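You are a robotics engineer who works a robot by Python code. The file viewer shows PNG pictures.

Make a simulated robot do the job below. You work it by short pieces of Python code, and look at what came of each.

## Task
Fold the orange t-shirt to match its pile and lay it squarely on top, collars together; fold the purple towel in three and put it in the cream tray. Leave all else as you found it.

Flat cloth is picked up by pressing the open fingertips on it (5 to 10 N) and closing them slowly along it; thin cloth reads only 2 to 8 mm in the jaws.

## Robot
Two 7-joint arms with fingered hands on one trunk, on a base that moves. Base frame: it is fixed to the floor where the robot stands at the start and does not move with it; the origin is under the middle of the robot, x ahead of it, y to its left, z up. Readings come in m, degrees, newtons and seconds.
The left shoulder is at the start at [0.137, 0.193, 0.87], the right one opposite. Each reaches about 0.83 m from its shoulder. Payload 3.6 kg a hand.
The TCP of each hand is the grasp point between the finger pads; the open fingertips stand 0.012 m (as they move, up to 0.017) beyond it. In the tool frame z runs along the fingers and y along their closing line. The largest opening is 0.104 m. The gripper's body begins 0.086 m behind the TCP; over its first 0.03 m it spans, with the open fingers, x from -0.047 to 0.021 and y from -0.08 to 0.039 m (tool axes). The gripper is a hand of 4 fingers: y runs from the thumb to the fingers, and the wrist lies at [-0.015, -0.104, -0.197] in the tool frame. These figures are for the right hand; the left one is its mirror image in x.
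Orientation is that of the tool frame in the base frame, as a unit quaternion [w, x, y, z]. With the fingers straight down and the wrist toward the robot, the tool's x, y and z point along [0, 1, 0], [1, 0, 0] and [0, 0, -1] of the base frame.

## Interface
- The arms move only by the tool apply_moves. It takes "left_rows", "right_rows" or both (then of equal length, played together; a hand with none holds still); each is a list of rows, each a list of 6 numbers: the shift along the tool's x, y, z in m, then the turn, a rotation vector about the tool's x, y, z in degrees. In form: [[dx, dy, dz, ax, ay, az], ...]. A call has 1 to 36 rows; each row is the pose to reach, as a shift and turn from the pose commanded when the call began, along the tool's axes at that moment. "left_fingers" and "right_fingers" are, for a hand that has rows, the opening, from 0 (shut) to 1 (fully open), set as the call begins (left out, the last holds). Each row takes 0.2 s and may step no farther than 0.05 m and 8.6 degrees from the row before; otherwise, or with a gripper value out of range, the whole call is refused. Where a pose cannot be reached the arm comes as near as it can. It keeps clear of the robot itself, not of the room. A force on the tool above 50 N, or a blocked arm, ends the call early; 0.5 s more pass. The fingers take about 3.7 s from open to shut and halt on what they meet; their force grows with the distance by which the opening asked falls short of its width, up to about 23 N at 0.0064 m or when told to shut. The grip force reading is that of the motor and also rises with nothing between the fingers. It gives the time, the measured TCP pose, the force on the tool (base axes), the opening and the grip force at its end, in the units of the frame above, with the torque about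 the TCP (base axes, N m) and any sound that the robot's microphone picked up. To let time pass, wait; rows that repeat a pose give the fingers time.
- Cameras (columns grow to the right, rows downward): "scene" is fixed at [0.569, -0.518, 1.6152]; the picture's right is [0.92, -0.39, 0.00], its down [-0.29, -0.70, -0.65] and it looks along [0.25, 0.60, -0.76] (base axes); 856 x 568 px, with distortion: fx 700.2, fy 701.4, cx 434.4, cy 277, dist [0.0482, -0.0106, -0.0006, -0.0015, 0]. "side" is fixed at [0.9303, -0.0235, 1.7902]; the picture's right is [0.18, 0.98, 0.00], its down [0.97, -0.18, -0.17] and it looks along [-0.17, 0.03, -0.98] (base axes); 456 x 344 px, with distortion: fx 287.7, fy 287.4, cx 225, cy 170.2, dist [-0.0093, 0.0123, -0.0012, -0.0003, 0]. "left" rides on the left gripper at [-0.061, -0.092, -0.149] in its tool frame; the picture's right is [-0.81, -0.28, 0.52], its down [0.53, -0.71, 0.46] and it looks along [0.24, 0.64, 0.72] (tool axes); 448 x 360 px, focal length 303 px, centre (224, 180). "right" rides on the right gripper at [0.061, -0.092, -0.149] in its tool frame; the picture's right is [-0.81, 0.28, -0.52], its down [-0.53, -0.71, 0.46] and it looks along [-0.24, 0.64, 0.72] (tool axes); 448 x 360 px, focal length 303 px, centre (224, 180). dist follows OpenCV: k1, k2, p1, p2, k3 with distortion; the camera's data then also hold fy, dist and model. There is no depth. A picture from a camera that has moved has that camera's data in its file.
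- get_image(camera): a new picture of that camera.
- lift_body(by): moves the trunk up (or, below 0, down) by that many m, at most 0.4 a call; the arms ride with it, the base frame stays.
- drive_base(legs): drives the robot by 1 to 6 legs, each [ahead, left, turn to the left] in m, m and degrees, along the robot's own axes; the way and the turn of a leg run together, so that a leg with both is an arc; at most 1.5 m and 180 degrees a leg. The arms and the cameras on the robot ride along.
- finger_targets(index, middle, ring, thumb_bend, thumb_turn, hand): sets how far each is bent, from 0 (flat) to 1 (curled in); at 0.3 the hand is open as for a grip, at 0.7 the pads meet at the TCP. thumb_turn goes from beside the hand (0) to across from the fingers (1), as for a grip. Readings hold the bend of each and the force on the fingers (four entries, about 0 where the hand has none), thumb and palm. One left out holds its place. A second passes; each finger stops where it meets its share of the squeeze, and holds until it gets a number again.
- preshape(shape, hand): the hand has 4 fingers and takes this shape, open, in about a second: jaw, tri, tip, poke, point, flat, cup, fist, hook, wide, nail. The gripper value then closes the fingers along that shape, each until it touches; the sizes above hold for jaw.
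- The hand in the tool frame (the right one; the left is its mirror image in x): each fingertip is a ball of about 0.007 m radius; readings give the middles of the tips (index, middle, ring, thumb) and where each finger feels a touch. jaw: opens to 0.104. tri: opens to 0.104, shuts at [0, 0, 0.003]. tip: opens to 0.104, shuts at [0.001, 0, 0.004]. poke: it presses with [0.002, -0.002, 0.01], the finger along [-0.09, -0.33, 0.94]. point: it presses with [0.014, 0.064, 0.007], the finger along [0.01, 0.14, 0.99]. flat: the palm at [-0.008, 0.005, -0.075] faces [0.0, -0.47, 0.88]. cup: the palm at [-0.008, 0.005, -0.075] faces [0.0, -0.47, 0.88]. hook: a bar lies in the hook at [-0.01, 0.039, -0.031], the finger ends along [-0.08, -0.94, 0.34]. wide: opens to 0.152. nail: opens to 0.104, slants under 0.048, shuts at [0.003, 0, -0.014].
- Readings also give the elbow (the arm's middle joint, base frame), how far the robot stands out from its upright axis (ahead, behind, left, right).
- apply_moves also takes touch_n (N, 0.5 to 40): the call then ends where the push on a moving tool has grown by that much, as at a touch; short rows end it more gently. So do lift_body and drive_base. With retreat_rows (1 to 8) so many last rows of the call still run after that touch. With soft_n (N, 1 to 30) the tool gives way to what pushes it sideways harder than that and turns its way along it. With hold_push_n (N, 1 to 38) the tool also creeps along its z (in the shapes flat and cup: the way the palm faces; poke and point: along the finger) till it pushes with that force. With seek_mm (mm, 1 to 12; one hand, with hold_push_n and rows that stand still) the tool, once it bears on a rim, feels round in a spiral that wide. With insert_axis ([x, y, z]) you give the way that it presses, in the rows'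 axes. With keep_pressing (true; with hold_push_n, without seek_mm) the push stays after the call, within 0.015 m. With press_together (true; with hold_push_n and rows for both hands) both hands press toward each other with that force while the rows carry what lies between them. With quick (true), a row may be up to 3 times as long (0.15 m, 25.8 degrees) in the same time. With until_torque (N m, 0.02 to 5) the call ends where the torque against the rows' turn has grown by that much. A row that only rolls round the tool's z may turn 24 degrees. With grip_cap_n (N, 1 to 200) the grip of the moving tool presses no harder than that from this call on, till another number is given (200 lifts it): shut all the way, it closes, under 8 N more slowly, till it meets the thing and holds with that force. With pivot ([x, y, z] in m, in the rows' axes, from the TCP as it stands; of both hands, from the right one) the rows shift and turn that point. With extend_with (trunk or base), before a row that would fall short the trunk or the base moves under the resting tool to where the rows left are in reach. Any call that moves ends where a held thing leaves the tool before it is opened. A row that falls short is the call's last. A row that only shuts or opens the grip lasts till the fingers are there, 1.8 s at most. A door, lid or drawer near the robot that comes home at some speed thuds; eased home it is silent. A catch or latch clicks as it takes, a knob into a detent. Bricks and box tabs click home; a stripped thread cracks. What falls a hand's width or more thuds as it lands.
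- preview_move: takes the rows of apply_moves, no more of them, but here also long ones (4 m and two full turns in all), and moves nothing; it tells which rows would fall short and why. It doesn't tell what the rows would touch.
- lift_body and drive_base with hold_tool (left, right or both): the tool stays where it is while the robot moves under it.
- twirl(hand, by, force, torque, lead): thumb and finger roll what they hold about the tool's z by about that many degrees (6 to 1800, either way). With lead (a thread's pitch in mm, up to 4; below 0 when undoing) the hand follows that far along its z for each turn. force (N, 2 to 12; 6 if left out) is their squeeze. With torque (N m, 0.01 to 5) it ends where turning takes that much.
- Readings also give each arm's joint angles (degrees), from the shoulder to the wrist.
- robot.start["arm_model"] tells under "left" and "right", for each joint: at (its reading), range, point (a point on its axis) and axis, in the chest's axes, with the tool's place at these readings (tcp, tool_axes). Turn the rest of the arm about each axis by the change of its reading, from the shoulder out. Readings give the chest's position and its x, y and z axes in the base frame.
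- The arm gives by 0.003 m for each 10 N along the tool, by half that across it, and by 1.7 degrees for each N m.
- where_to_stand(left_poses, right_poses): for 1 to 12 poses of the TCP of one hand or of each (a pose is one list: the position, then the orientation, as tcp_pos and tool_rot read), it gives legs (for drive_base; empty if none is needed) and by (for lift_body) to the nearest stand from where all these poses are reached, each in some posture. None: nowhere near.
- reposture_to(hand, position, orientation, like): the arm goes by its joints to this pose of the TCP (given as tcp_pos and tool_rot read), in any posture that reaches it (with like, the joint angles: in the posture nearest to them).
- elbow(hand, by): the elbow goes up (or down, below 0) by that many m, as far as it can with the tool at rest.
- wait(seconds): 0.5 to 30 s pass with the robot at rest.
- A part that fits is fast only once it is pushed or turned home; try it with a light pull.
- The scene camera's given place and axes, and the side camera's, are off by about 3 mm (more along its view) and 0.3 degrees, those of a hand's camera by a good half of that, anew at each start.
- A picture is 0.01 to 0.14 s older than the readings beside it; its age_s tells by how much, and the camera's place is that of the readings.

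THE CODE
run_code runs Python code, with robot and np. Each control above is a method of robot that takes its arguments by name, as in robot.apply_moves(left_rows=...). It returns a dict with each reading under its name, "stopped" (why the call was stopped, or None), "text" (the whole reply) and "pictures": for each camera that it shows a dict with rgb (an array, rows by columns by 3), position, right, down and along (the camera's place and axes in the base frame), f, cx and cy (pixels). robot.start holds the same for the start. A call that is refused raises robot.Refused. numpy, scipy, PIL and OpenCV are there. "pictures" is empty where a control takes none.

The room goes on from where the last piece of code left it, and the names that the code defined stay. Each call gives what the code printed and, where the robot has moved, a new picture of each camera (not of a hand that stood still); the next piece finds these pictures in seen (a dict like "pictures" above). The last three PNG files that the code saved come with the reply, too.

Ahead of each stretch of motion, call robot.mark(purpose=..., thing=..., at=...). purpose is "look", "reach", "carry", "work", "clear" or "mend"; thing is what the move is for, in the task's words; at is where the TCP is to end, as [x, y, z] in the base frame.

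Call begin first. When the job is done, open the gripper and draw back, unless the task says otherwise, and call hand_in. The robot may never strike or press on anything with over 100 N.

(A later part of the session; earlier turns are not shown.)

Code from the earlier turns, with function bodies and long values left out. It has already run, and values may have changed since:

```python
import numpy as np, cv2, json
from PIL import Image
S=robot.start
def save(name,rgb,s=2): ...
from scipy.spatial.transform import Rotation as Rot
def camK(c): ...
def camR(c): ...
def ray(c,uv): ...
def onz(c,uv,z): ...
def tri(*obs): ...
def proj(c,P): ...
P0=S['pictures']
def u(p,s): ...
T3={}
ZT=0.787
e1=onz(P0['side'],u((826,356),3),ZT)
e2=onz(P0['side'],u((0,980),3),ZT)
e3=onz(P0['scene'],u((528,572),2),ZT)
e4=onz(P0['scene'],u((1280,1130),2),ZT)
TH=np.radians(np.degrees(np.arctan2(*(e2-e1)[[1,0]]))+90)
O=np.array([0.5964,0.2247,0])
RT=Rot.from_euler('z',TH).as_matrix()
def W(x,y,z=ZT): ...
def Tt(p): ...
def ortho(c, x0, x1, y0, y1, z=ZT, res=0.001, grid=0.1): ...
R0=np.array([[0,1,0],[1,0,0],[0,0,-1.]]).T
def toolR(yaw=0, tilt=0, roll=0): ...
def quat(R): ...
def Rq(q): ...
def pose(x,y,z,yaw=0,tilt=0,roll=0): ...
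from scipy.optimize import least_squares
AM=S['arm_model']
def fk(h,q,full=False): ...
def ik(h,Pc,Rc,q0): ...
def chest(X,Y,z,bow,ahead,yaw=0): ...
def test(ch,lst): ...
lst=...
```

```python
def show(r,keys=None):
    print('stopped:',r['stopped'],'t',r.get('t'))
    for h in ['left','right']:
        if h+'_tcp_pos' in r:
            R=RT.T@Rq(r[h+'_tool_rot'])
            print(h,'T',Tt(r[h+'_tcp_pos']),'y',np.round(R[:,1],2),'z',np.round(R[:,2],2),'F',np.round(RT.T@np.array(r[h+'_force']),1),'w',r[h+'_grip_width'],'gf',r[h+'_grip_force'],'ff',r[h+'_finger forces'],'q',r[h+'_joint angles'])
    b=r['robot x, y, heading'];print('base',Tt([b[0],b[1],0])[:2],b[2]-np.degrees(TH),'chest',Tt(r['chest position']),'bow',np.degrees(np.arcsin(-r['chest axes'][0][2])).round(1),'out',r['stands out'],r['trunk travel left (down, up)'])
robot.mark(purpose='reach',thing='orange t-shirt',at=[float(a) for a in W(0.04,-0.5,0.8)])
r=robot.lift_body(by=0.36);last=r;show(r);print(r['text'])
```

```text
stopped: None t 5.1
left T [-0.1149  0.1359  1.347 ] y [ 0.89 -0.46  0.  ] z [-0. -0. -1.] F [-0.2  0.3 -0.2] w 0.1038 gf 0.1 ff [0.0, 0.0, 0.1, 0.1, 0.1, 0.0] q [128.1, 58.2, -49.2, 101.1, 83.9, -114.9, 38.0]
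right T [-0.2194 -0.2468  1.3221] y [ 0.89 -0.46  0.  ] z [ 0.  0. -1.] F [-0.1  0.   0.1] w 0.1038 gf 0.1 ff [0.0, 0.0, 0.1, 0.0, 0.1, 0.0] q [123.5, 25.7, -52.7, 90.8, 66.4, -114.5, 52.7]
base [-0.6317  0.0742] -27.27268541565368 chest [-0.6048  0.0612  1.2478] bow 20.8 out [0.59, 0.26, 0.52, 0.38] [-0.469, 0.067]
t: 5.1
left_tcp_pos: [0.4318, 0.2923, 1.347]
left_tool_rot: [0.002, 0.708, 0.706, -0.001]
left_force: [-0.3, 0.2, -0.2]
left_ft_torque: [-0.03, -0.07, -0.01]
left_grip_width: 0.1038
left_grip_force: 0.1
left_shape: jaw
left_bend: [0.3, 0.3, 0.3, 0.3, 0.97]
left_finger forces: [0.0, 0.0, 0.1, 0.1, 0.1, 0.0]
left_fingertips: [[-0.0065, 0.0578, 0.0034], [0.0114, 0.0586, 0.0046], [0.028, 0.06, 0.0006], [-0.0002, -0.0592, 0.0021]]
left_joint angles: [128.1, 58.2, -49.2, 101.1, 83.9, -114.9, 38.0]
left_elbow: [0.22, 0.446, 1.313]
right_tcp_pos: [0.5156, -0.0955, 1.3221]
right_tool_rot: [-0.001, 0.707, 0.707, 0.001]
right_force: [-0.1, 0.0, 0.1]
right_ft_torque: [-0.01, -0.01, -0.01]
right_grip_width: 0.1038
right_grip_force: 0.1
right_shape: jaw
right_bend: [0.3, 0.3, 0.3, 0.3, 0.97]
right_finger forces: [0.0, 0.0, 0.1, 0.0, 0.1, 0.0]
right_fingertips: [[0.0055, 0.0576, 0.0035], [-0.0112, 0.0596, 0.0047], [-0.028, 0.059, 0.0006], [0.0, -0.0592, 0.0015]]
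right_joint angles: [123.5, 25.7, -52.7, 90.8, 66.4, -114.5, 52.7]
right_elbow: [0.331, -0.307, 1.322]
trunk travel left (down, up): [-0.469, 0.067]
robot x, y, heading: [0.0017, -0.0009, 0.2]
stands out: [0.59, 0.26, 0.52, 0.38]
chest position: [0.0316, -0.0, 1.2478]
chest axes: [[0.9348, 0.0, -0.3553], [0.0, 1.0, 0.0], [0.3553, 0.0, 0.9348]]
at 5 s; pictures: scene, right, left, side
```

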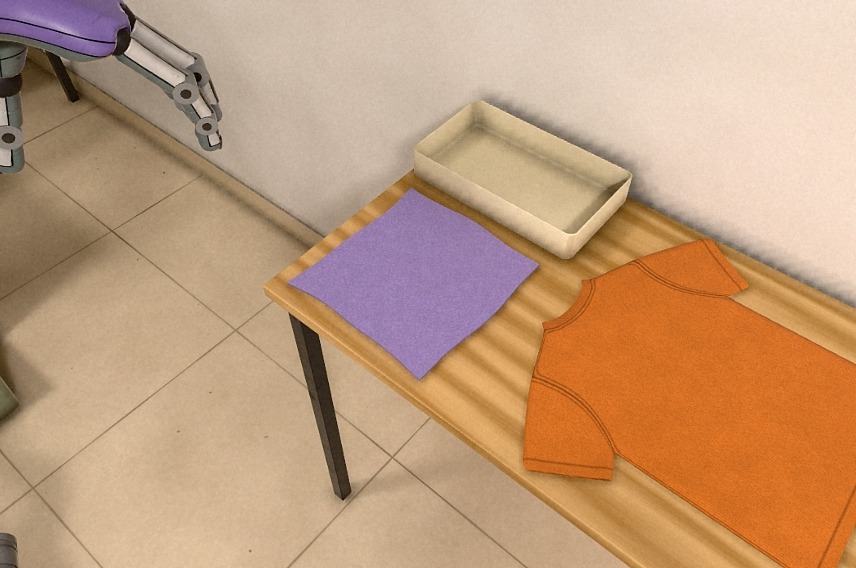

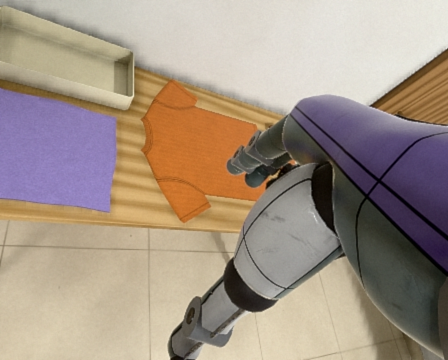

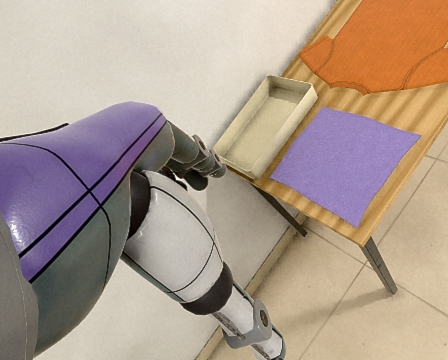

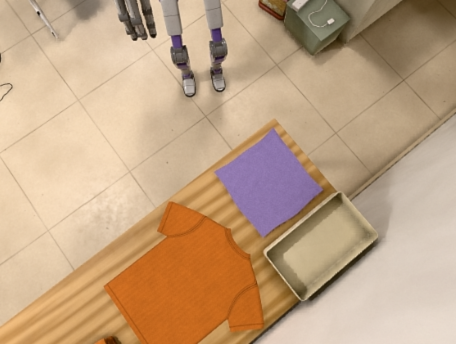

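```python
def leg_to(r,X,Y,yaw=0):
    b=r['robot x, y, heading'];h=np.radians(b[2]);d=W(X,Y,0)[:2]-np.array(b[:2])
    dth=TH+np.radians(yaw)-h
    a=h+dth/2;s=np.sinc(dth/2/np.pi)
    v=np.array([[np.cos(a),np.sin(a)],[-np.sin(a),np.cos(a)]])@d/s
    return [float(v[0]),float(v[1]),float(np.degrees(dth))]
test(chest(-0.25,-0.66,1.248,20.8,0.03),lst)
lg=leg_to(last,-0.25,-0.66);print(lg)
r=robot.drive_base(legs=[lg]);last=r;show(r)
```

```text
l (0.49, -0.5, 0.8, 0, 0) [ 83.   2. -37.  11.  29. -33.  10.] err 0.027 marg 9 elbow [ 0.09 -0.48  1.12]
r (0.42, -0.8, 0.8, 0, 0) [ 75.  17. -62.  48.  33. -46.  37.] err 0.000 marg 40 elbow [ 0.06 -0.92  1.07]
l (0.22, -0.5, 0.82, 0, 30) [ 13.  28. -27. 113. -31. -41.  58.] err 0.000 marg 31 elbow [-0.22 -0.33  0.96]
r (0.29, -0.8, 0.82, 0, 30) [ 26.  23. -31. 100. -27. -41.  56.] err 0.000 marg 44 elbow [-0.15 -0.96  0.95]
l (0.04, -0.5, 0.8, 0, 0) [  4.  44. -36. 136.  -9. -71.  57.] err 0.000 marg 8 elbow [-0.25 -0.26  1.01]
r (0.11, -0.8, 0.8, 0, 0) [ 22.  41. -43. 127.  -1. -75.  57.] err 0.000 marg 17 elbow [-0.18 -1.04  0.99]
l (0.32, -0.5, 0.82, 0, -35) [ 85.  17. -73.  40.  67. -75.  22.] err 0.000 marg 38 elbow [ 0.08 -0.41  1.12]
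r (0.25, -0.8, 0.82, 0, -35) [ 82.  30. -80.  72.  66. -77.  42.] err 0.000 marg 38 elbow [ 0.05 -0.98  1.11]
[0.5492135522389663, -0.6294291475009776, 27.27268541565368]
stopped: None t 10.9
left T [ 0.1868 -0.363   1.3486] y [ 1. -0.  0.] z [ 0. -0. -1.] F [ 0.   0.  -0.2] w 0.1038 gf 0.1 ff [0.0, 0.0, 0.0, 0.1, 0.0, 0.1] q [128.3, 58.1, -49.1, 101.0, 83.9, -115.1, 38.0]
right T [ 0.2712 -0.7502  1.3233] y [1. 0. 0.] z [ 0.  0. -1.] F [-0.2 -0.1  0.1] w 0.1038 gf 0.1 ff [0.0, 0.1, 0.0, 0.1, 0.1, 0.0] q [123.6, 25.6, -52.6, 90.8, 66.4, -114.6, 52.7]
base [-0.2467 -0.6565] 0.22731458434632046 chest [-0.2126 -0.6555  1.2479] bow 20.8 out [0.59, 0.26, 0.52, 0.38] [-0.468, 0.069]
at 11 s; pictures: scene, right, left, side
```

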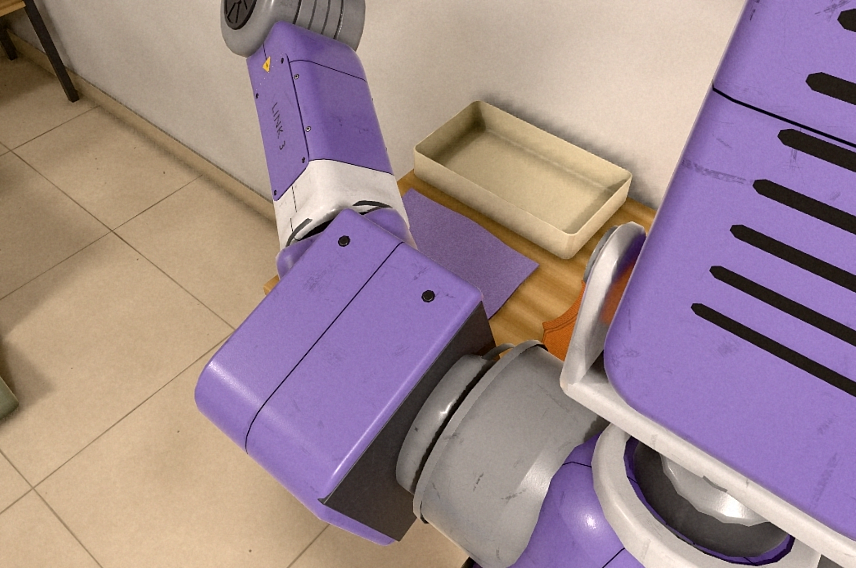

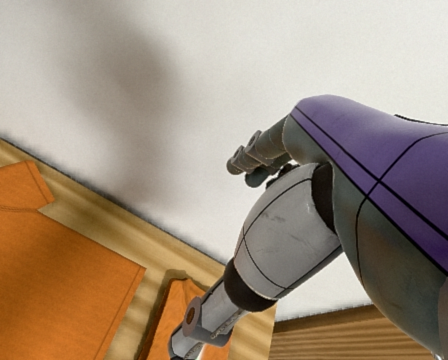

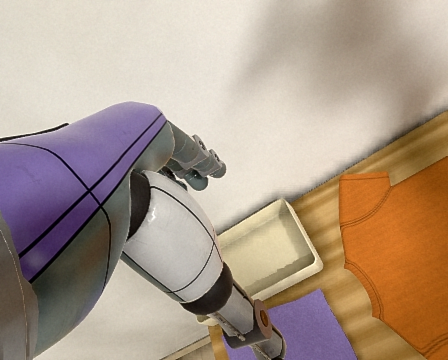

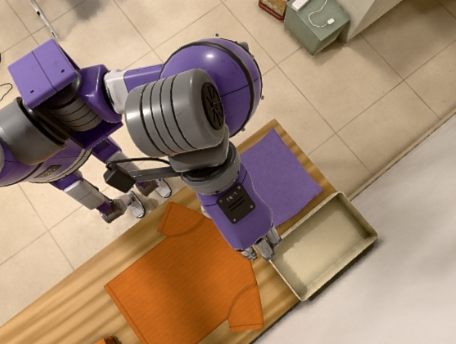

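```python
P1={k:v for k,v in seen.items()}
# camera in tool frame
CT={}
for h in ['left','right']:
    R=Rq(S[h+'_tool_rot']);c=P0[h]
    CT[h]=(R.T@(c['position']-np.array(S[h+'_tcp_pos'])),camR(c)@R)
def vcam(h,P,R):
    A=CT[h][1]@R.T
    return dict(position=P+R@CT[h][0],right=A[0],down=A[1],along=A[2],f=303.2,cx=224,cy=180)
mask=np.zeros((360,448),np.uint8)
cv2.fillPoly(mask,[np.array([(222,165),(250,125),(295,92),(335,90),(448,120),(448,360),(160,360),(165,325),(222,265),(240,190)])],1)
dist=cv2.distanceTransform(np.pad(1-mask,1).astype(np.uint8),cv2.DIST_L2,3)[1:-1,1:-1]
box=np.array([W(x,y,z) for x in (0.22,0.34,0.47) for y in (-0.86,-0.96,-1.06) for z in (0.787,0.83)])
res=[]
for X in np.arange(0.05,0.3,0.05):
 for Y in np.arange(-1.0,-0.74,0.05):
  for z in (0.88,0.92,0.96,1.0,1.05,1.1):
   for yaw in range(-60,1,10):
    for tilt in (-30,-15,0):
        c=vcam('right',W(X,Y,z),toolR(yaw,tilt));uv=proj(c,box)
        if (uv<0).any() or (uv[:,0]>447).any() or (uv[:,1]>359).any(): continue
        m=dist[uv[:,1].astype(int),uv[:,0].astype(int)].min()
        if m>3: res.append((round(X,2),round(Y,2),z,yaw,tilt,round(float(m)),round(cv2.contourArea(cv2.convexHull(uv[1::2].astype(np.float32))))))
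res.sort(key=lambda a:-a[-1])
for Y in (-0.8,-0.85,-0.9,-0.95,-1.0):
    print([tuple(float(b) for b in a) for a in res if abs(a[1]-Y)<1e-3][:5])
Image.fromarray(ortho(P1['right'],0.2,0.6,-1.25,-0.45,res=0.0008)).save('a.png')
```

```text
[(0.1, -0.8, 1.0, -60.0, 0.0, 13.0, 17988.0), (0.1, -0.8, 1.05, -60.0, 0.0, 15.0, 16299.0), (0.2, -0.8, 1.1, -60.0, 0.0, 5.0, 15809.0), (0.15, -0.8, 1.1, -60.0, 0.0, 16.0, 15280.0), (0.1, -0.8, 1.1, -60.0, 0.0, 17.0, 14774.0)]
[(0.2, -0.85, 1.05, -60.0, 0.0, 7.0, 22184.0), (0.2, -0.85, 1.1, -60.0, 0.0, 12.0, 19629.0), (0.15, -0.85, 1.1, -60.0, -15.0, 4.0, 19596.0), (0.15, -0.85, 1.05, -50.0, 0.0, 9.0, 18674.0), (0.2, -0.85, 1.1, -50.0, 0.0, 3.0, 18005.0)]
[(0.2, -0.9, 1.05, -50.0, 0.0, 10.0, 25581.0), (0.2, -0.9, 1.1, -60.0, -15.0, 8.0, 23181.0), (0.2, -0.9, 1.1, -50.0, 0.0, 10.0, 22359.0), (0.2, -0.9, 1.1, -50.0, -15.0, 8.0, 21387.0), (0.15, -0.9, 1.1, -50.0, -15.0, 11.0, 20736.0)]
[(0.2, -0.95, 1.0, -40.0, 0.0, 6.0, 34387.0), (0.2, -0.95, 1.05, -40.0, 0.0, 7.0, 29364.0), (0.2, -0.95, 1.05, -40.0, -15.0, 11.0, 28244.0), (0.2, -0.95, 1.05, -30.0, 0.0, 6.0, 26532.0), (0.15, -0.95, 1.05, -40.0, -15.0, 18.0, 26420.0)]
[(0.2, -1.0, 1.0, -20.0, -15.0, 8.0, 34624.0), (0.25, -1.0, 1.05, -40.0, -30.0, 14.0, 34237.0), (0.25, -1.0, 1.05, -30.0, -15.0, 4.0, 34003.0), (0.25, -1.0, 1.05, -30.0, -30.0, 15.0, 32823.0), (0.25, -1.0, 1.05, -20.0, -15.0, 4.0, 31800.0)]
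at 11 s; pictures: a.png
```

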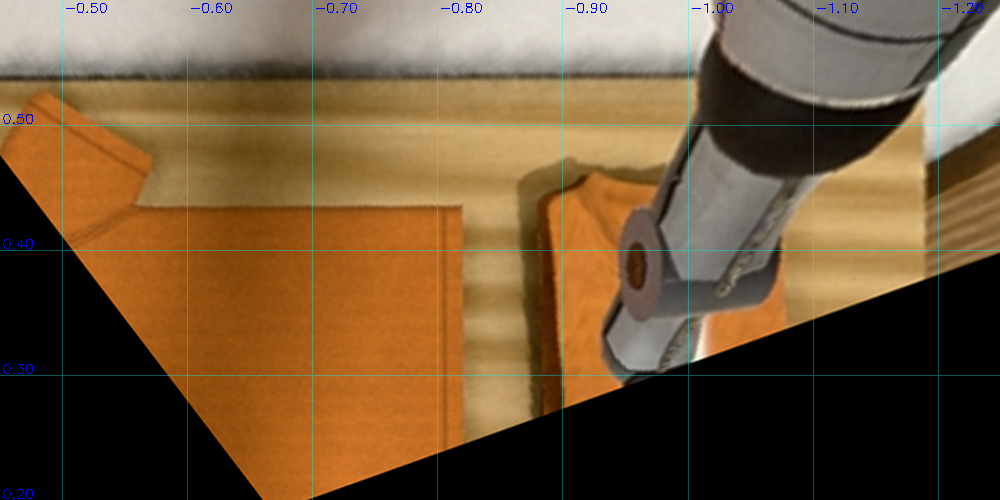

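```python
from scipy.spatial.transform import Slerp
from scipy.interpolate import PchipInterpolator
def cur(h,r=None):
    r=r or last;return np.array(r[h+'_tcp_pos']),Rq(r[h+'_tool_rot'])
def curT(h):
    P,R=cur(h);return Tt(P)
def rows_from(base,poses):
    P0_,R0_=base
    return [[float(a) for a in np.r_[R0_.T@(P-P0_),np.degrees(Rot.from_matrix(R0_.T@R).as_rotvec())]] for P,R in poses]
def PR(x,y,z,yaw=0,tilt=0,roll=0): return W(x,y,z),toolR(yaw,tilt,roll)
def curve(start,wps,v,w):
    ps=[start]+list(wps)
    c=[0]
    for a,b in zip(ps[:-1],ps[1:]):
        c.append(c[-1]+max(np.linalg.norm(b[0]-a[0])/v,np.degrees(Rot.from_matrix(a[1].T@b[1]).magnitude())/w,1e-3))
    c=np.array(c)
    fp=PchipInterpolator(c/c[-1],np.array([p[0] for p in ps]));sl=Slerp(c/c[-1],Rot.from_matrix(np.array([p[1] for p in ps])))
    return c[-1],lambda s:(fp(s),sl(min(max(s,0),1)).as_matrix())
def ease(s): return 0.5*s+0.5*(3*s*s-2*s**3)
def okrows(rows):
    a=np.vstack([np.zeros(6),rows])
    for p,q in zip(a[:-1],a[1:]):
        if np.linalg.norm(q[:3]-p[:3])>0.049: return False
        if np.degrees((Rot.from_rotvec(np.radians(p[3:])).inv()*Rot.from_rotvec(np.radians(q[3:]))).magnitude())>8.4 or np.linalg.norm(q[3:]-p[3:])>8.5: return False
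    return True
def plan(left=None,right=None,v=0.036,w=6.3,nmin=1,hold=0,base=None):
    base=base or {}
    cs={h:curve(base.get(h) or cur(h),wp,v,w) for h,wp in (('left',left),('right',right)) if wp}
    n=max(nmin,int(np.ceil(max(c[0] for c in cs.values()))))
    while True:
        out={h+'_rows':rows_from(base.get(h) or cur(h),[c[1](ease((i+1)/n)) for i in range(n)]) for h,c in cs.items()}
        if all(okrows(x) for x in out.values()): break
        n+=1
    for k in out: out[k]+= [out[k][-1]]*hold
    return out
def go(rows,pv=True,**kw):
    global last
    if pv:
        t=robot.preview_move(**rows)['text']
        if 'short' in t and 'no row' not in t.lower() and 'none' not in t.lower(): print('PREVIEW:',t);raise RuntimeError('preview')
    r=robot.apply_moves(**rows,**kw);last=r;show(r);return r
def mark(p,t,x,y,z): robot.mark(purpose=p,thing=t,at=[float(a) for a in W(x,y,z)])
rows=plan(left=[PR(0.08,-0.47,0.98)],right=[PR(0.18,-0.92,1.05,-46)])
print(len(rows['left_rows']));print(robot.preview_move(**rows)['text'])
```

```text
12
left hand would fall short: row 7, 8, 9, 10, 11, 12 (row 7: joint 4 at its end (1 is at the shoulder); short by 0.012 m and 0.0 degrees; the last pose is in reach with the trunk moved by -0.3 m; with extend_with the robot looks for a place from which the rows are in reach)
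left fingertips at the last pose, as now bent (base frame): [[0.938, -0.134, 0.977], [0.931, -0.118, 0.976], [0.924, -0.103, 0.98], [0.832, -0.183, 0.978]]
right fingertips at the last pose, as now bent (base frame): [[1.237, -0.521, 1.048], [1.233, -0.538, 1.047], [1.227, -0.554, 1.051], [1.124, -0.49, 1.048]]
at 11 s; pictures: scene, side
```

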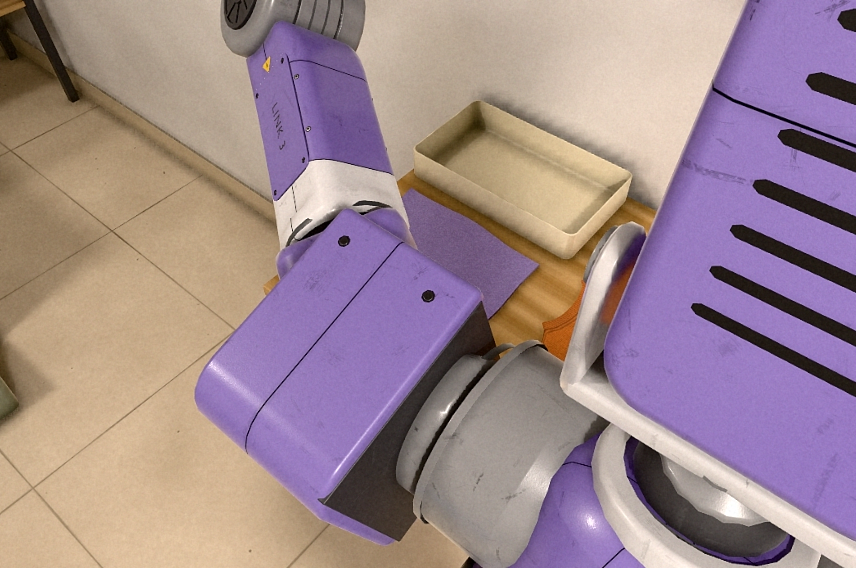

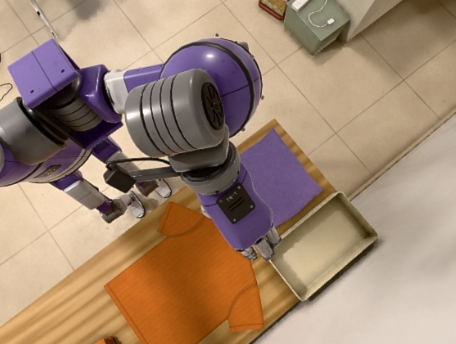

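```python
def go(rows,pv=True,**kw):
    global last
    if pv:
        t=robot.preview_move(**rows)['text']
        if 'would fall short' in t: print('PREVIEW:',t);raise RuntimeError('preview')
    r=robot.apply_moves(**rows,**kw);last=r;show(r);return r
mark('look','pile of orange t-shirts',0.18,-0.92,1.05)
rows=plan(left=[PR(0.19,-0.44,0.95)],right=[PR(0.18,-0.92,1.05,-46)])
r=go(rows,left_fingers=0.45,right_fingers=0.45)
print(r['left_fingertips'],r['right_fingertips'])
```

```text
stopped: None t 13.8
left T [ 0.1901 -0.4397  0.9496] y [ 1. -0.  0.] z [ 0. -0. -1.] F [-0.3  0.4  0. ] w 0.0462 gf 0.0 ff [0.1, 0.0, 0.1, 0.0, 0.0, 0.1] q [82.6, 68.8, -79.4, 132.1, 37.1, -69.8, 70.9]
right T [ 0.179 -0.92   1.051] y [ 0.69 -0.72  0.  ] z [ 0. -0. -1.] F [-0.1 -0.   0.1] w 0.0462 gf 0.0 ff [0.0, 0.0, 0.1, 0.1, 0.1, 0.1] q [111.8, 64.2, -89.7, 133.9, 56.8, -105.7, 110.9]
base [-0.2468 -0.6563] 0.22731458434632046 chest [-0.2132 -0.6549  1.2482] bow 20.8 out [0.5, 0.26, 0.54, 0.52] [-0.468, 0.069]
[[-0.0062, 0.0306, 0.0042], [0.0112, 0.0306, 0.0046], [0.0262, 0.0308, -0.0001], [0.0, -0.0308, 0.0027]] [[0.0061, 0.0303, 0.0041], [-0.011, 0.0316, 0.0046], [-0.0276, 0.031, -0.0006], [-0.0005, -0.0307, 0.003]]
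at 14 s; pictures: scene, right, left, side
```

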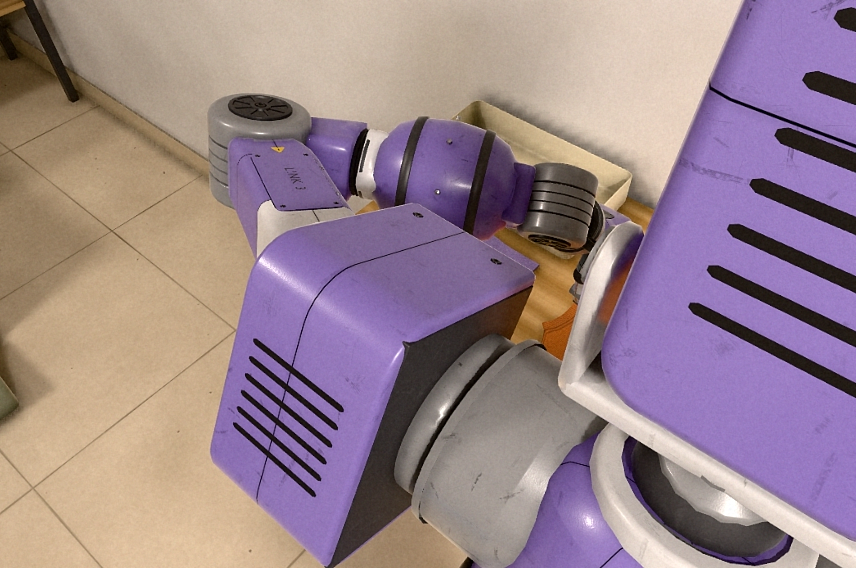

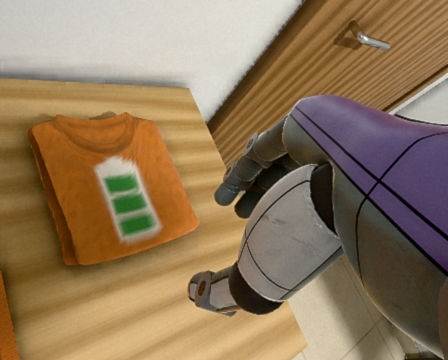

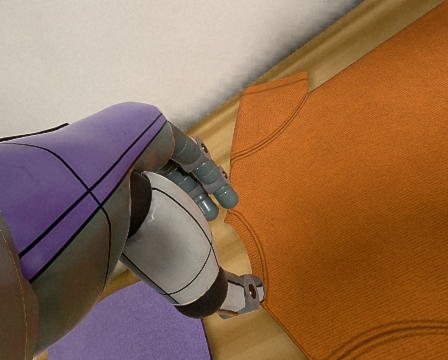

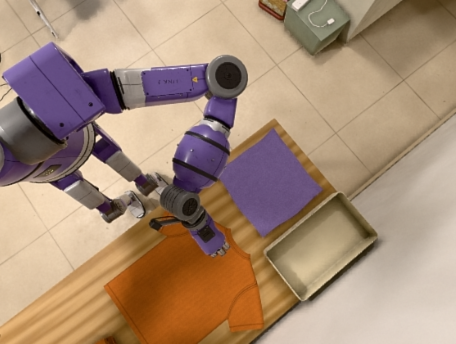

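```python
P2={k:v for k,v in seen.items()}
def crop(c,x0,y0,x1,y1,s,name):
    save(name,np.asarray(c['rgb'])[y0:y1,x0:x1],s)
crop(P2['right'],0,90,230,290,5,'a.png')
ims=[ortho(c,0.18,0.52,-1.12,-0.8,z=0.83,res=0.0006,grid=0.05) for c in (P2['right'],P0['right'],P1['right'])]
Image.fromarray(np.hstack(ims)).save('b.png')
crop(P0['right'],320,35,430,135,8,'c.png')
```

```text
at 14 s; pictures: a.png, b.png, c.png
```

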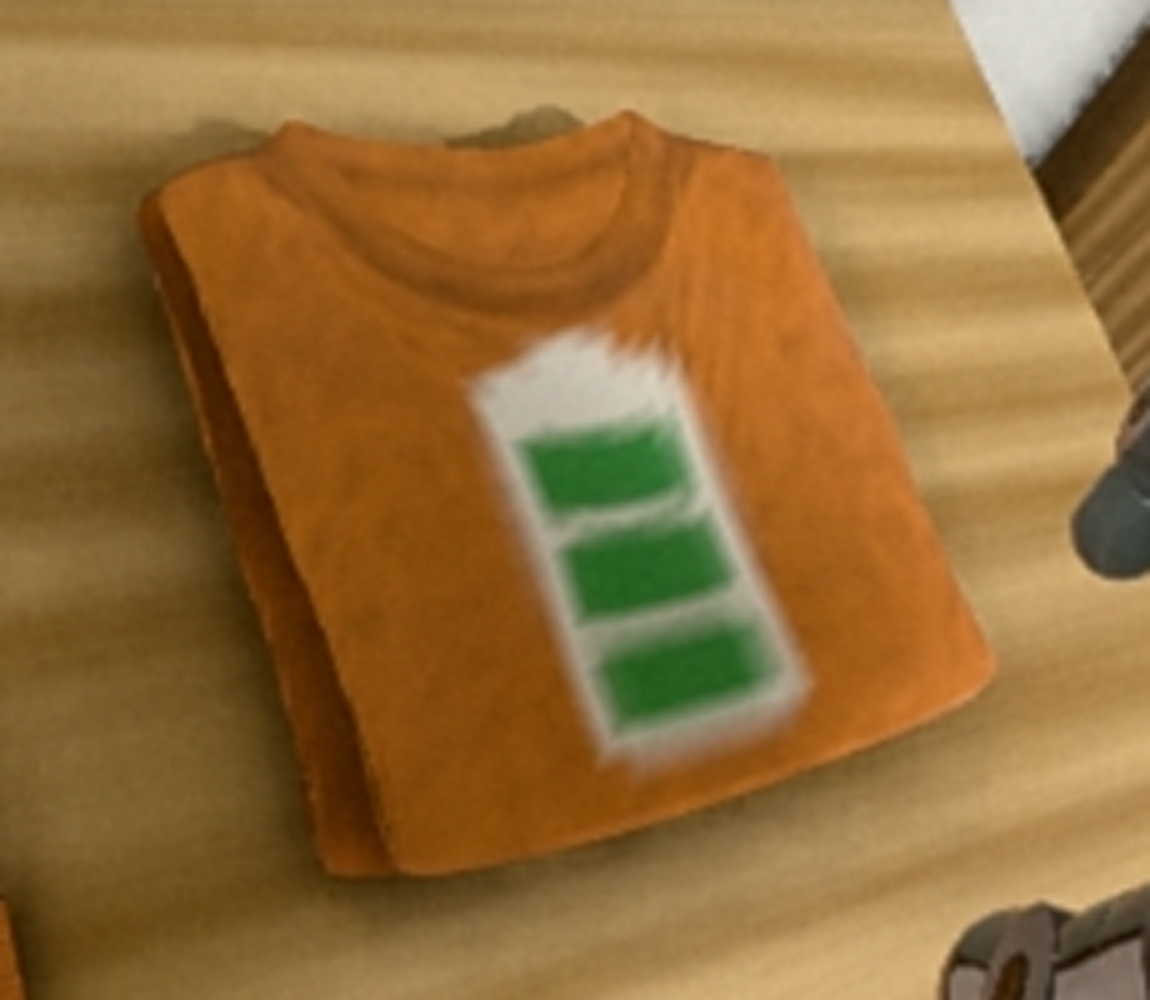

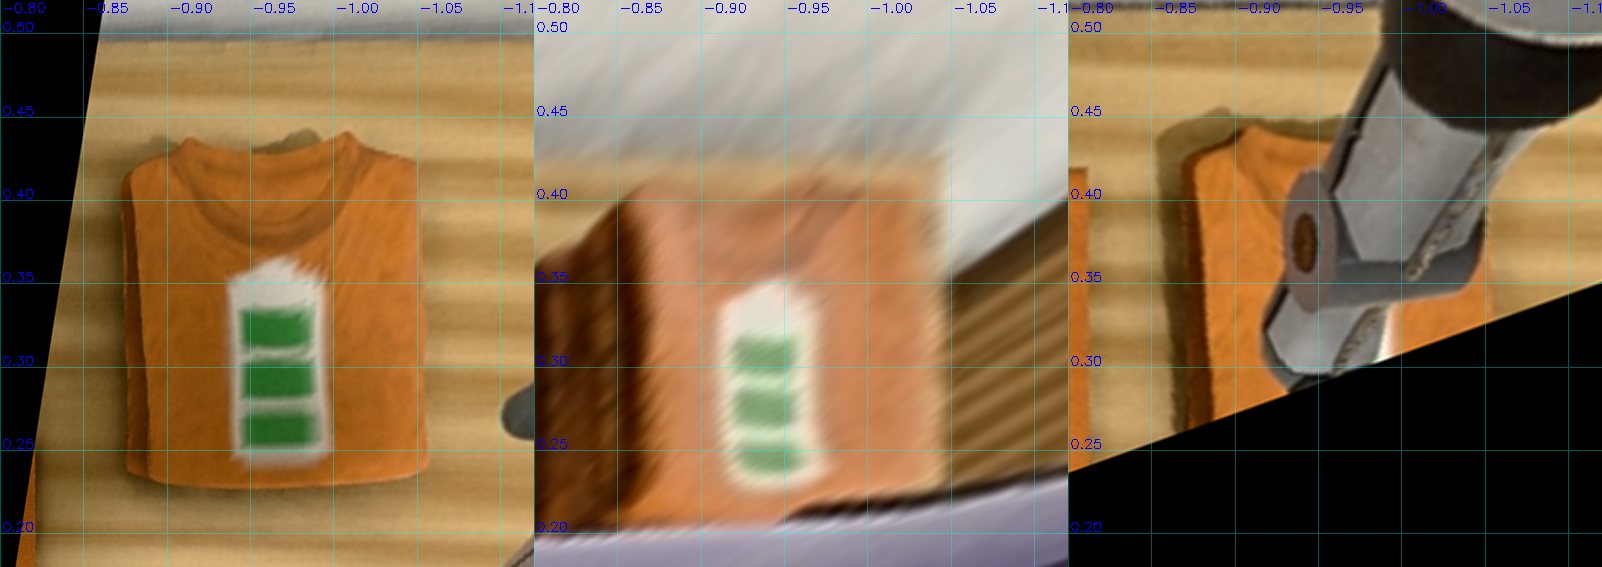

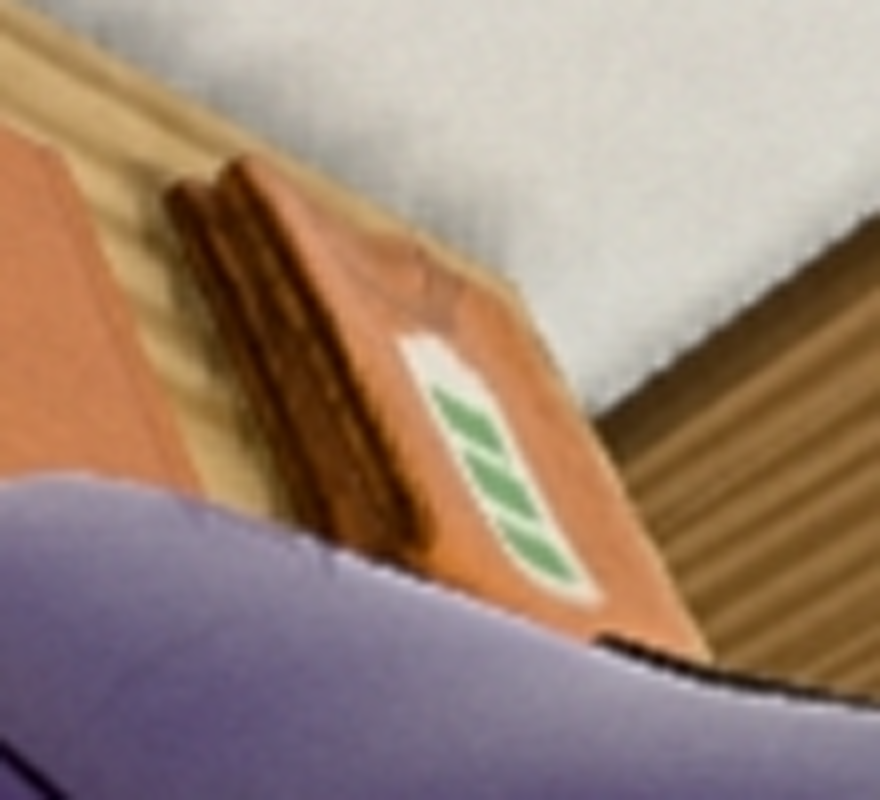

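```python
def ua(p): return (u(p,5)[0],u(p,5)[1]+90)
def uc(p): return (u(p,8)[0]+320,u(p,8)[1]+35)
for a,c in [((605,465),(468,418)),((645,570),(502,482)),((685,675),(540,552))]:
    p,e=tri((P2['right'],ua(a)),(P0['right'],uc(c)));print(Tt(p),e)
for n,a in dict(colL=(293,121),colR=(630,111),shL=(160,192),shR=(775,158),botL=(398,873),botR=(996,672),botM=(720,805),lowShL=(140,205),lowBotL=(325,872)).items():
    print(n,[Tt(onz(P2['right'],ua(a),z))[:2] for z in (0.81,0.82)])
# flat shirt outline from scene / side
for n,a in dict(hemN=(313,860)).items(): print(n,Tt(onz(P0['side'],u(a,3),0.79)))
Image.fromarray(ortho(P0['scene'],-0.02,0.56,-0.86,-0.34,z=0.79,res=0.0006,grid=0.05)).save('a.png')
Image.fromarray(ortho(P0['side'],-0.02,0.56,-0.86,-0.34,z=0.79,res=0.0006,grid=0.05)).save('b.png')
Image.fromarray(ortho(P2['left'],-0.02,0.56,-0.86,-0.34,z=0.79,res=0.0006,grid=0.05)).save('c.png')
```

```text
[ 0.3292 -0.9683  0.8195] [0.0009, 0.0009]
[ 0.2966 -0.9689  0.8201] [0.0013, 0.0013]
[ 0.2641 -0.9703  0.8205] [0.0002, 0.0002]
colL [array([ 0.4529, -0.9192]), array([ 0.4454, -0.9165])]
colR [array([ 0.4561, -1.0193]), array([ 0.4485, -1.014 ])]
shL [array([ 0.4302, -0.8824]), array([ 0.4233, -0.8806])]
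shR [array([ 0.4363, -1.0643]), array([ 0.4292, -1.0578])]
botL [array([ 0.2374, -0.8936]), array([ 0.2354, -0.8915])]
botR [array([ 0.2435, -1.0687]), array([ 0.2414, -1.0621])]
botM [array([ 0.2299, -0.9722]), array([ 0.2281, -0.9681])]
lowShL [array([ 0.4263, -0.8771]), array([ 0.4195, -0.8755])]
lowBotL [array([ 0.2425, -0.8791]), array([ 0.2404, -0.8774])]
hemN [ 0.1058 -0.8211  0.79  ]
at 14 s; pictures: a.png, b.png, c.png
```

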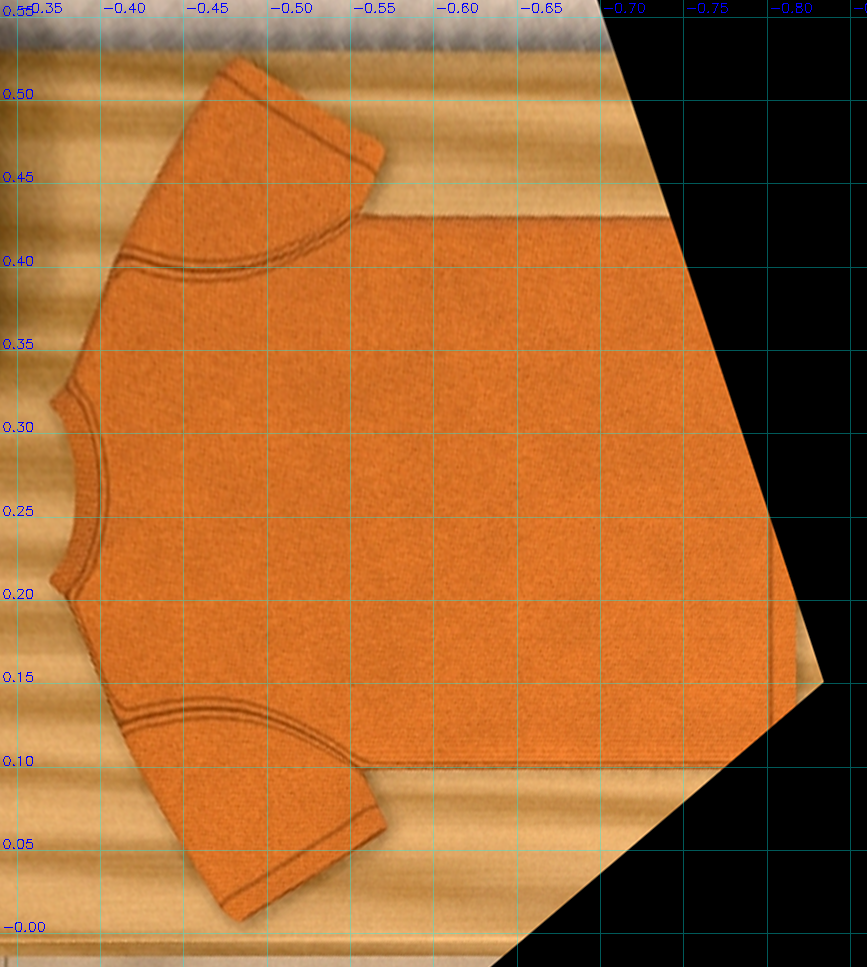

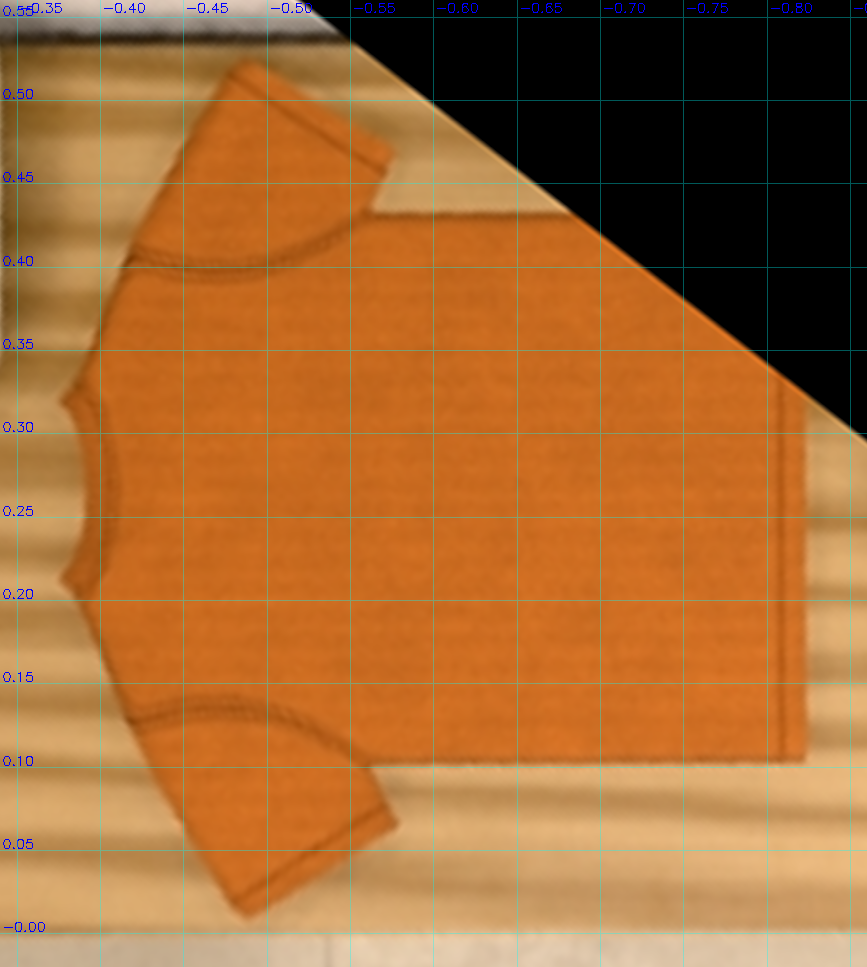

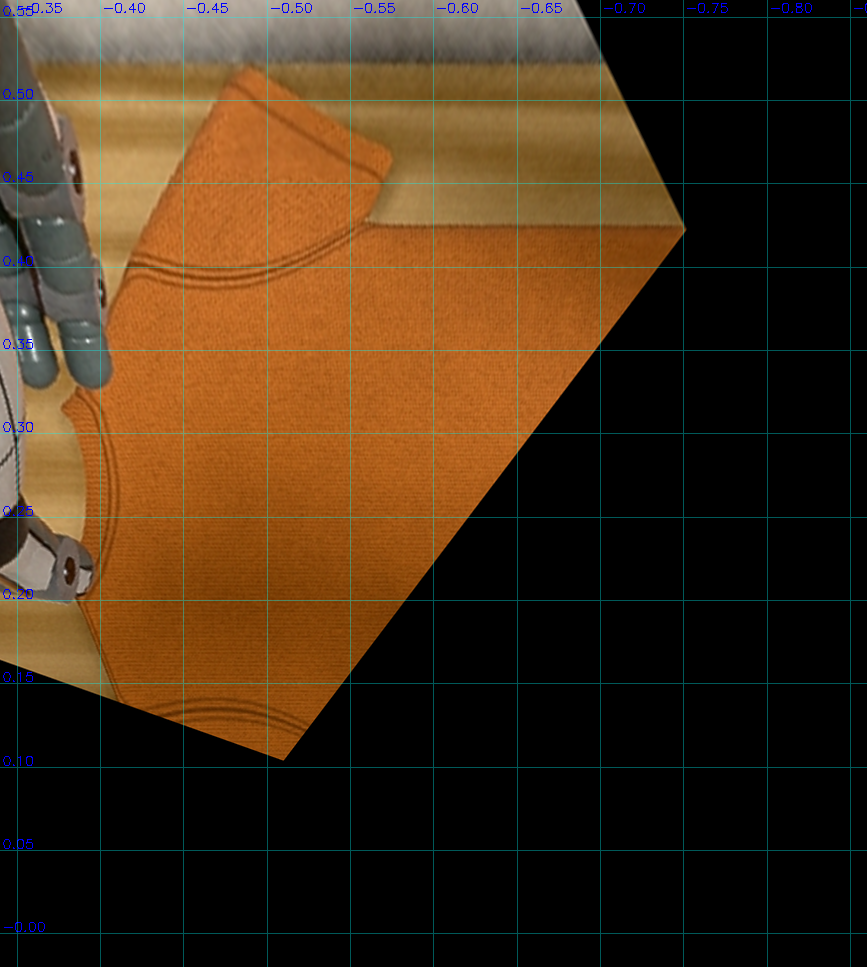

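```python
rows=plan(left=[PR(0.12,-0.475,0.875,0,1),PR(0.046,-0.49,0.815,0,1.5)],right=[PR(0.16,-0.84,0.92,-15,1),PR(0.127,-0.801,0.815,0,1.5)])
print(len(rows['left_rows']));print(robot.preview_move(**rows)['text'])
def chest_now():
    return np.array(last['chest position']),np.array(last['chest axes']).T
test(chest_now(),[('left',0.046,-0.49,0.815,0,1.5),('left',0.046,-0.49,0.797,0,1.5),('left',0.09,-0.49,0.86,0,-10),('left',0.17,-0.49,0.90,0,-25),('left',0.285,-0.49,0.81,0,-40),('right',0.17,-0.8,0.84,0,-25),('right',0.21,-0.8,0.81,0,-45)])
```

```text
9
every row is in reach
left fingertips at the last pose, as now bent (base frame): [[0.893, -0.181, 0.813], [0.886, -0.166, 0.813], [0.878, -0.151, 0.817], [0.836, -0.204, 0.812]]
right fingertips at the last pose, as now bent (base frame): [[1.102, -0.408, 0.811], [1.111, -0.423, 0.811], [1.118, -0.437, 0.815], [1.051, -0.442, 0.811]]
l (0.046, -0.49, 0.815, 0, 1.5) [  1.  44. -33. 139.  -9. -71.  56.] err 0.000 marg 5 elbow [-0.25 -0.25  1.01]
l (0.046, -0.49, 0.797, 0, 1.5) [  2.  45. -36. 135. -11. -68.  59.] err 0.000 marg 9 elbow [-0.25 -0.25  1.01]
l (0.09, -0.49, 0.86, 0, -10) [ 49.  58. -63. 137.  24. -83.  72.] err 0.000 marg 7 elbow [-0.1  -0.21  1.08]
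l (0.17, -0.49, 0.9, 0, -25) [ 84.  52. -80. 115.  60. -81.  63.] err 0.000 marg 29 elbow [-0.   -0.23  1.15]
l (0.285, -0.49, 0.81, 0, -40) [ 84.  22. -77.  50.  71. -78.  27.] err 0.000 marg 37 elbow [ 0.07 -0.37  1.11]
r (0.17, -0.8, 0.84, 0, -25) [ 74.  46. -78. 109.  51. -79.  63.] err 0.000 marg 35 elbow [-0.   -1.05  1.11]
r (0.21, -0.8, 0.81, 0, -45) [ 82.  31. -84.  72.  75. -81.  42.] err 0.000 marg 34 elbow [ 0.06 -0.98  1.11]
at 14 s; pictures: scene, side
```

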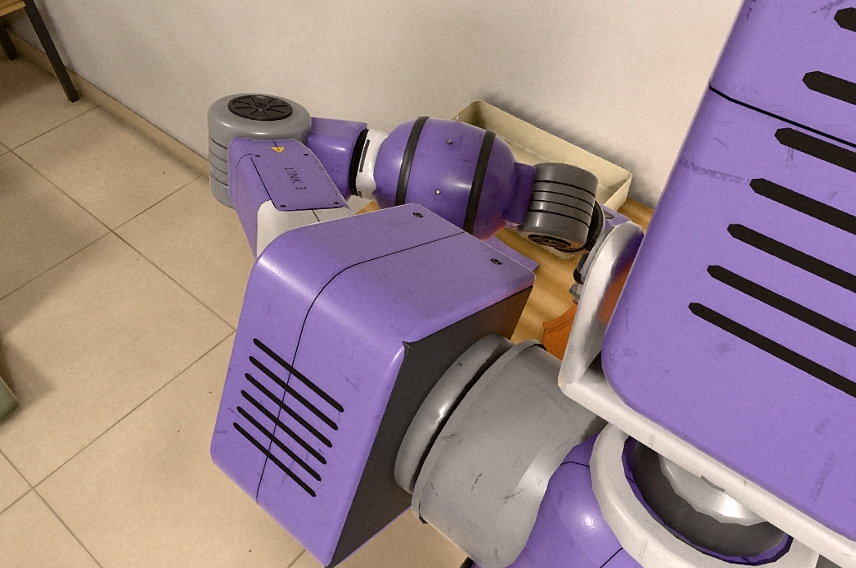

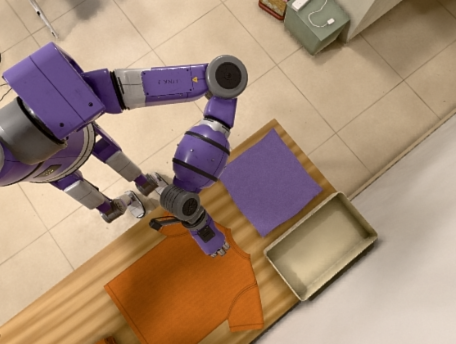

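```python
mark('reach','orange t-shirt',0.046,-0.49,0.8)
r=go(rows,pv=False,left_fingers=0.35,right_fingers=0.32)
def tips(h,r=None):
    r=r or last;P,R=cur(h,r);return np.array([Tt(P+R@np.array(t)) for t in r[h+'_fingertips']])
print(tips('left'));print(tips('right'))
def big(name='hands.png',s=2,pics=None):
    pics=pics or last['pictures']
    ims=[cv2.resize(np.asarray(pics[h]['rgb']).astype(np.uint8),None,fx=s,fy=s,interpolation=cv2.INTER_CUBIC) for h in ('left','right') if h in pics]
    Image.fromarray(np.hstack(ims)).save(name)
print(last['pictures'].keys())
def snap(names=('left','right','side')):
    return {n:robot.get_image(camera=n)['pictures'][n] for n in names}
pc=snap();big(pics=pc)
Image.fromarray(np.hstack([ortho(pc['left'],-0.03,0.22,-0.65,-0.4,z=0.786,res=0.0004,grid=0.05),ortho(pc['right'],0.03,0.28,-0.9,-0.65,z=0.786,res=0.0004,grid=0.05)])).save('a.png')
```

```text
stopped: None t 16.2
left T [ 0.0455 -0.4908  0.8156] y [1.   0.01 0.03] z [ 0.03  0.   -1.  ] F [ 0.   0.1 -0.3] w 0.036 gf 0.0 ff [0.1, 0.0, 0.0, 0.0, 0.0, 0.0] q [56.2, 61.4, -96.3, 139.3, -9.0, -78.6, 95.1]
right T [ 0.1257 -0.8005  0.8148] y [1.   0.   0.03] z [ 0.03 -0.   -1.  ] F [ 0.2 -0.2  0. ] w 0.035 gf 0.1 ff [0.0, 0.1, 0.0, 0.0, 0.0, 0.1] q [84.9, 51.6, -115.0, 128.6, 5.4, -73.0, 103.7]
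base [-0.2468 -0.6563] 0.22731458434632046 chest [-0.2125 -0.6548  1.247 ] bow 20.9 out [0.43, 0.26, 0.52, 0.49] [-0.468, 0.069]
[[ 0.0708 -0.4966  0.8124]
 [ 0.0703 -0.48    0.8122]
 [ 0.0712 -0.4632  0.8166]
 [ 0.0193 -0.4912  0.8121]]
[[ 0.1496 -0.794   0.8118]
 [ 0.1483 -0.8121  0.8115]
 [ 0.1497 -0.8279  0.8161]
 [ 0.101  -0.8002  0.8108]]
dict_keys([])
at 16 s; pictures: scene, right, left, side, hands.png, a.png
```

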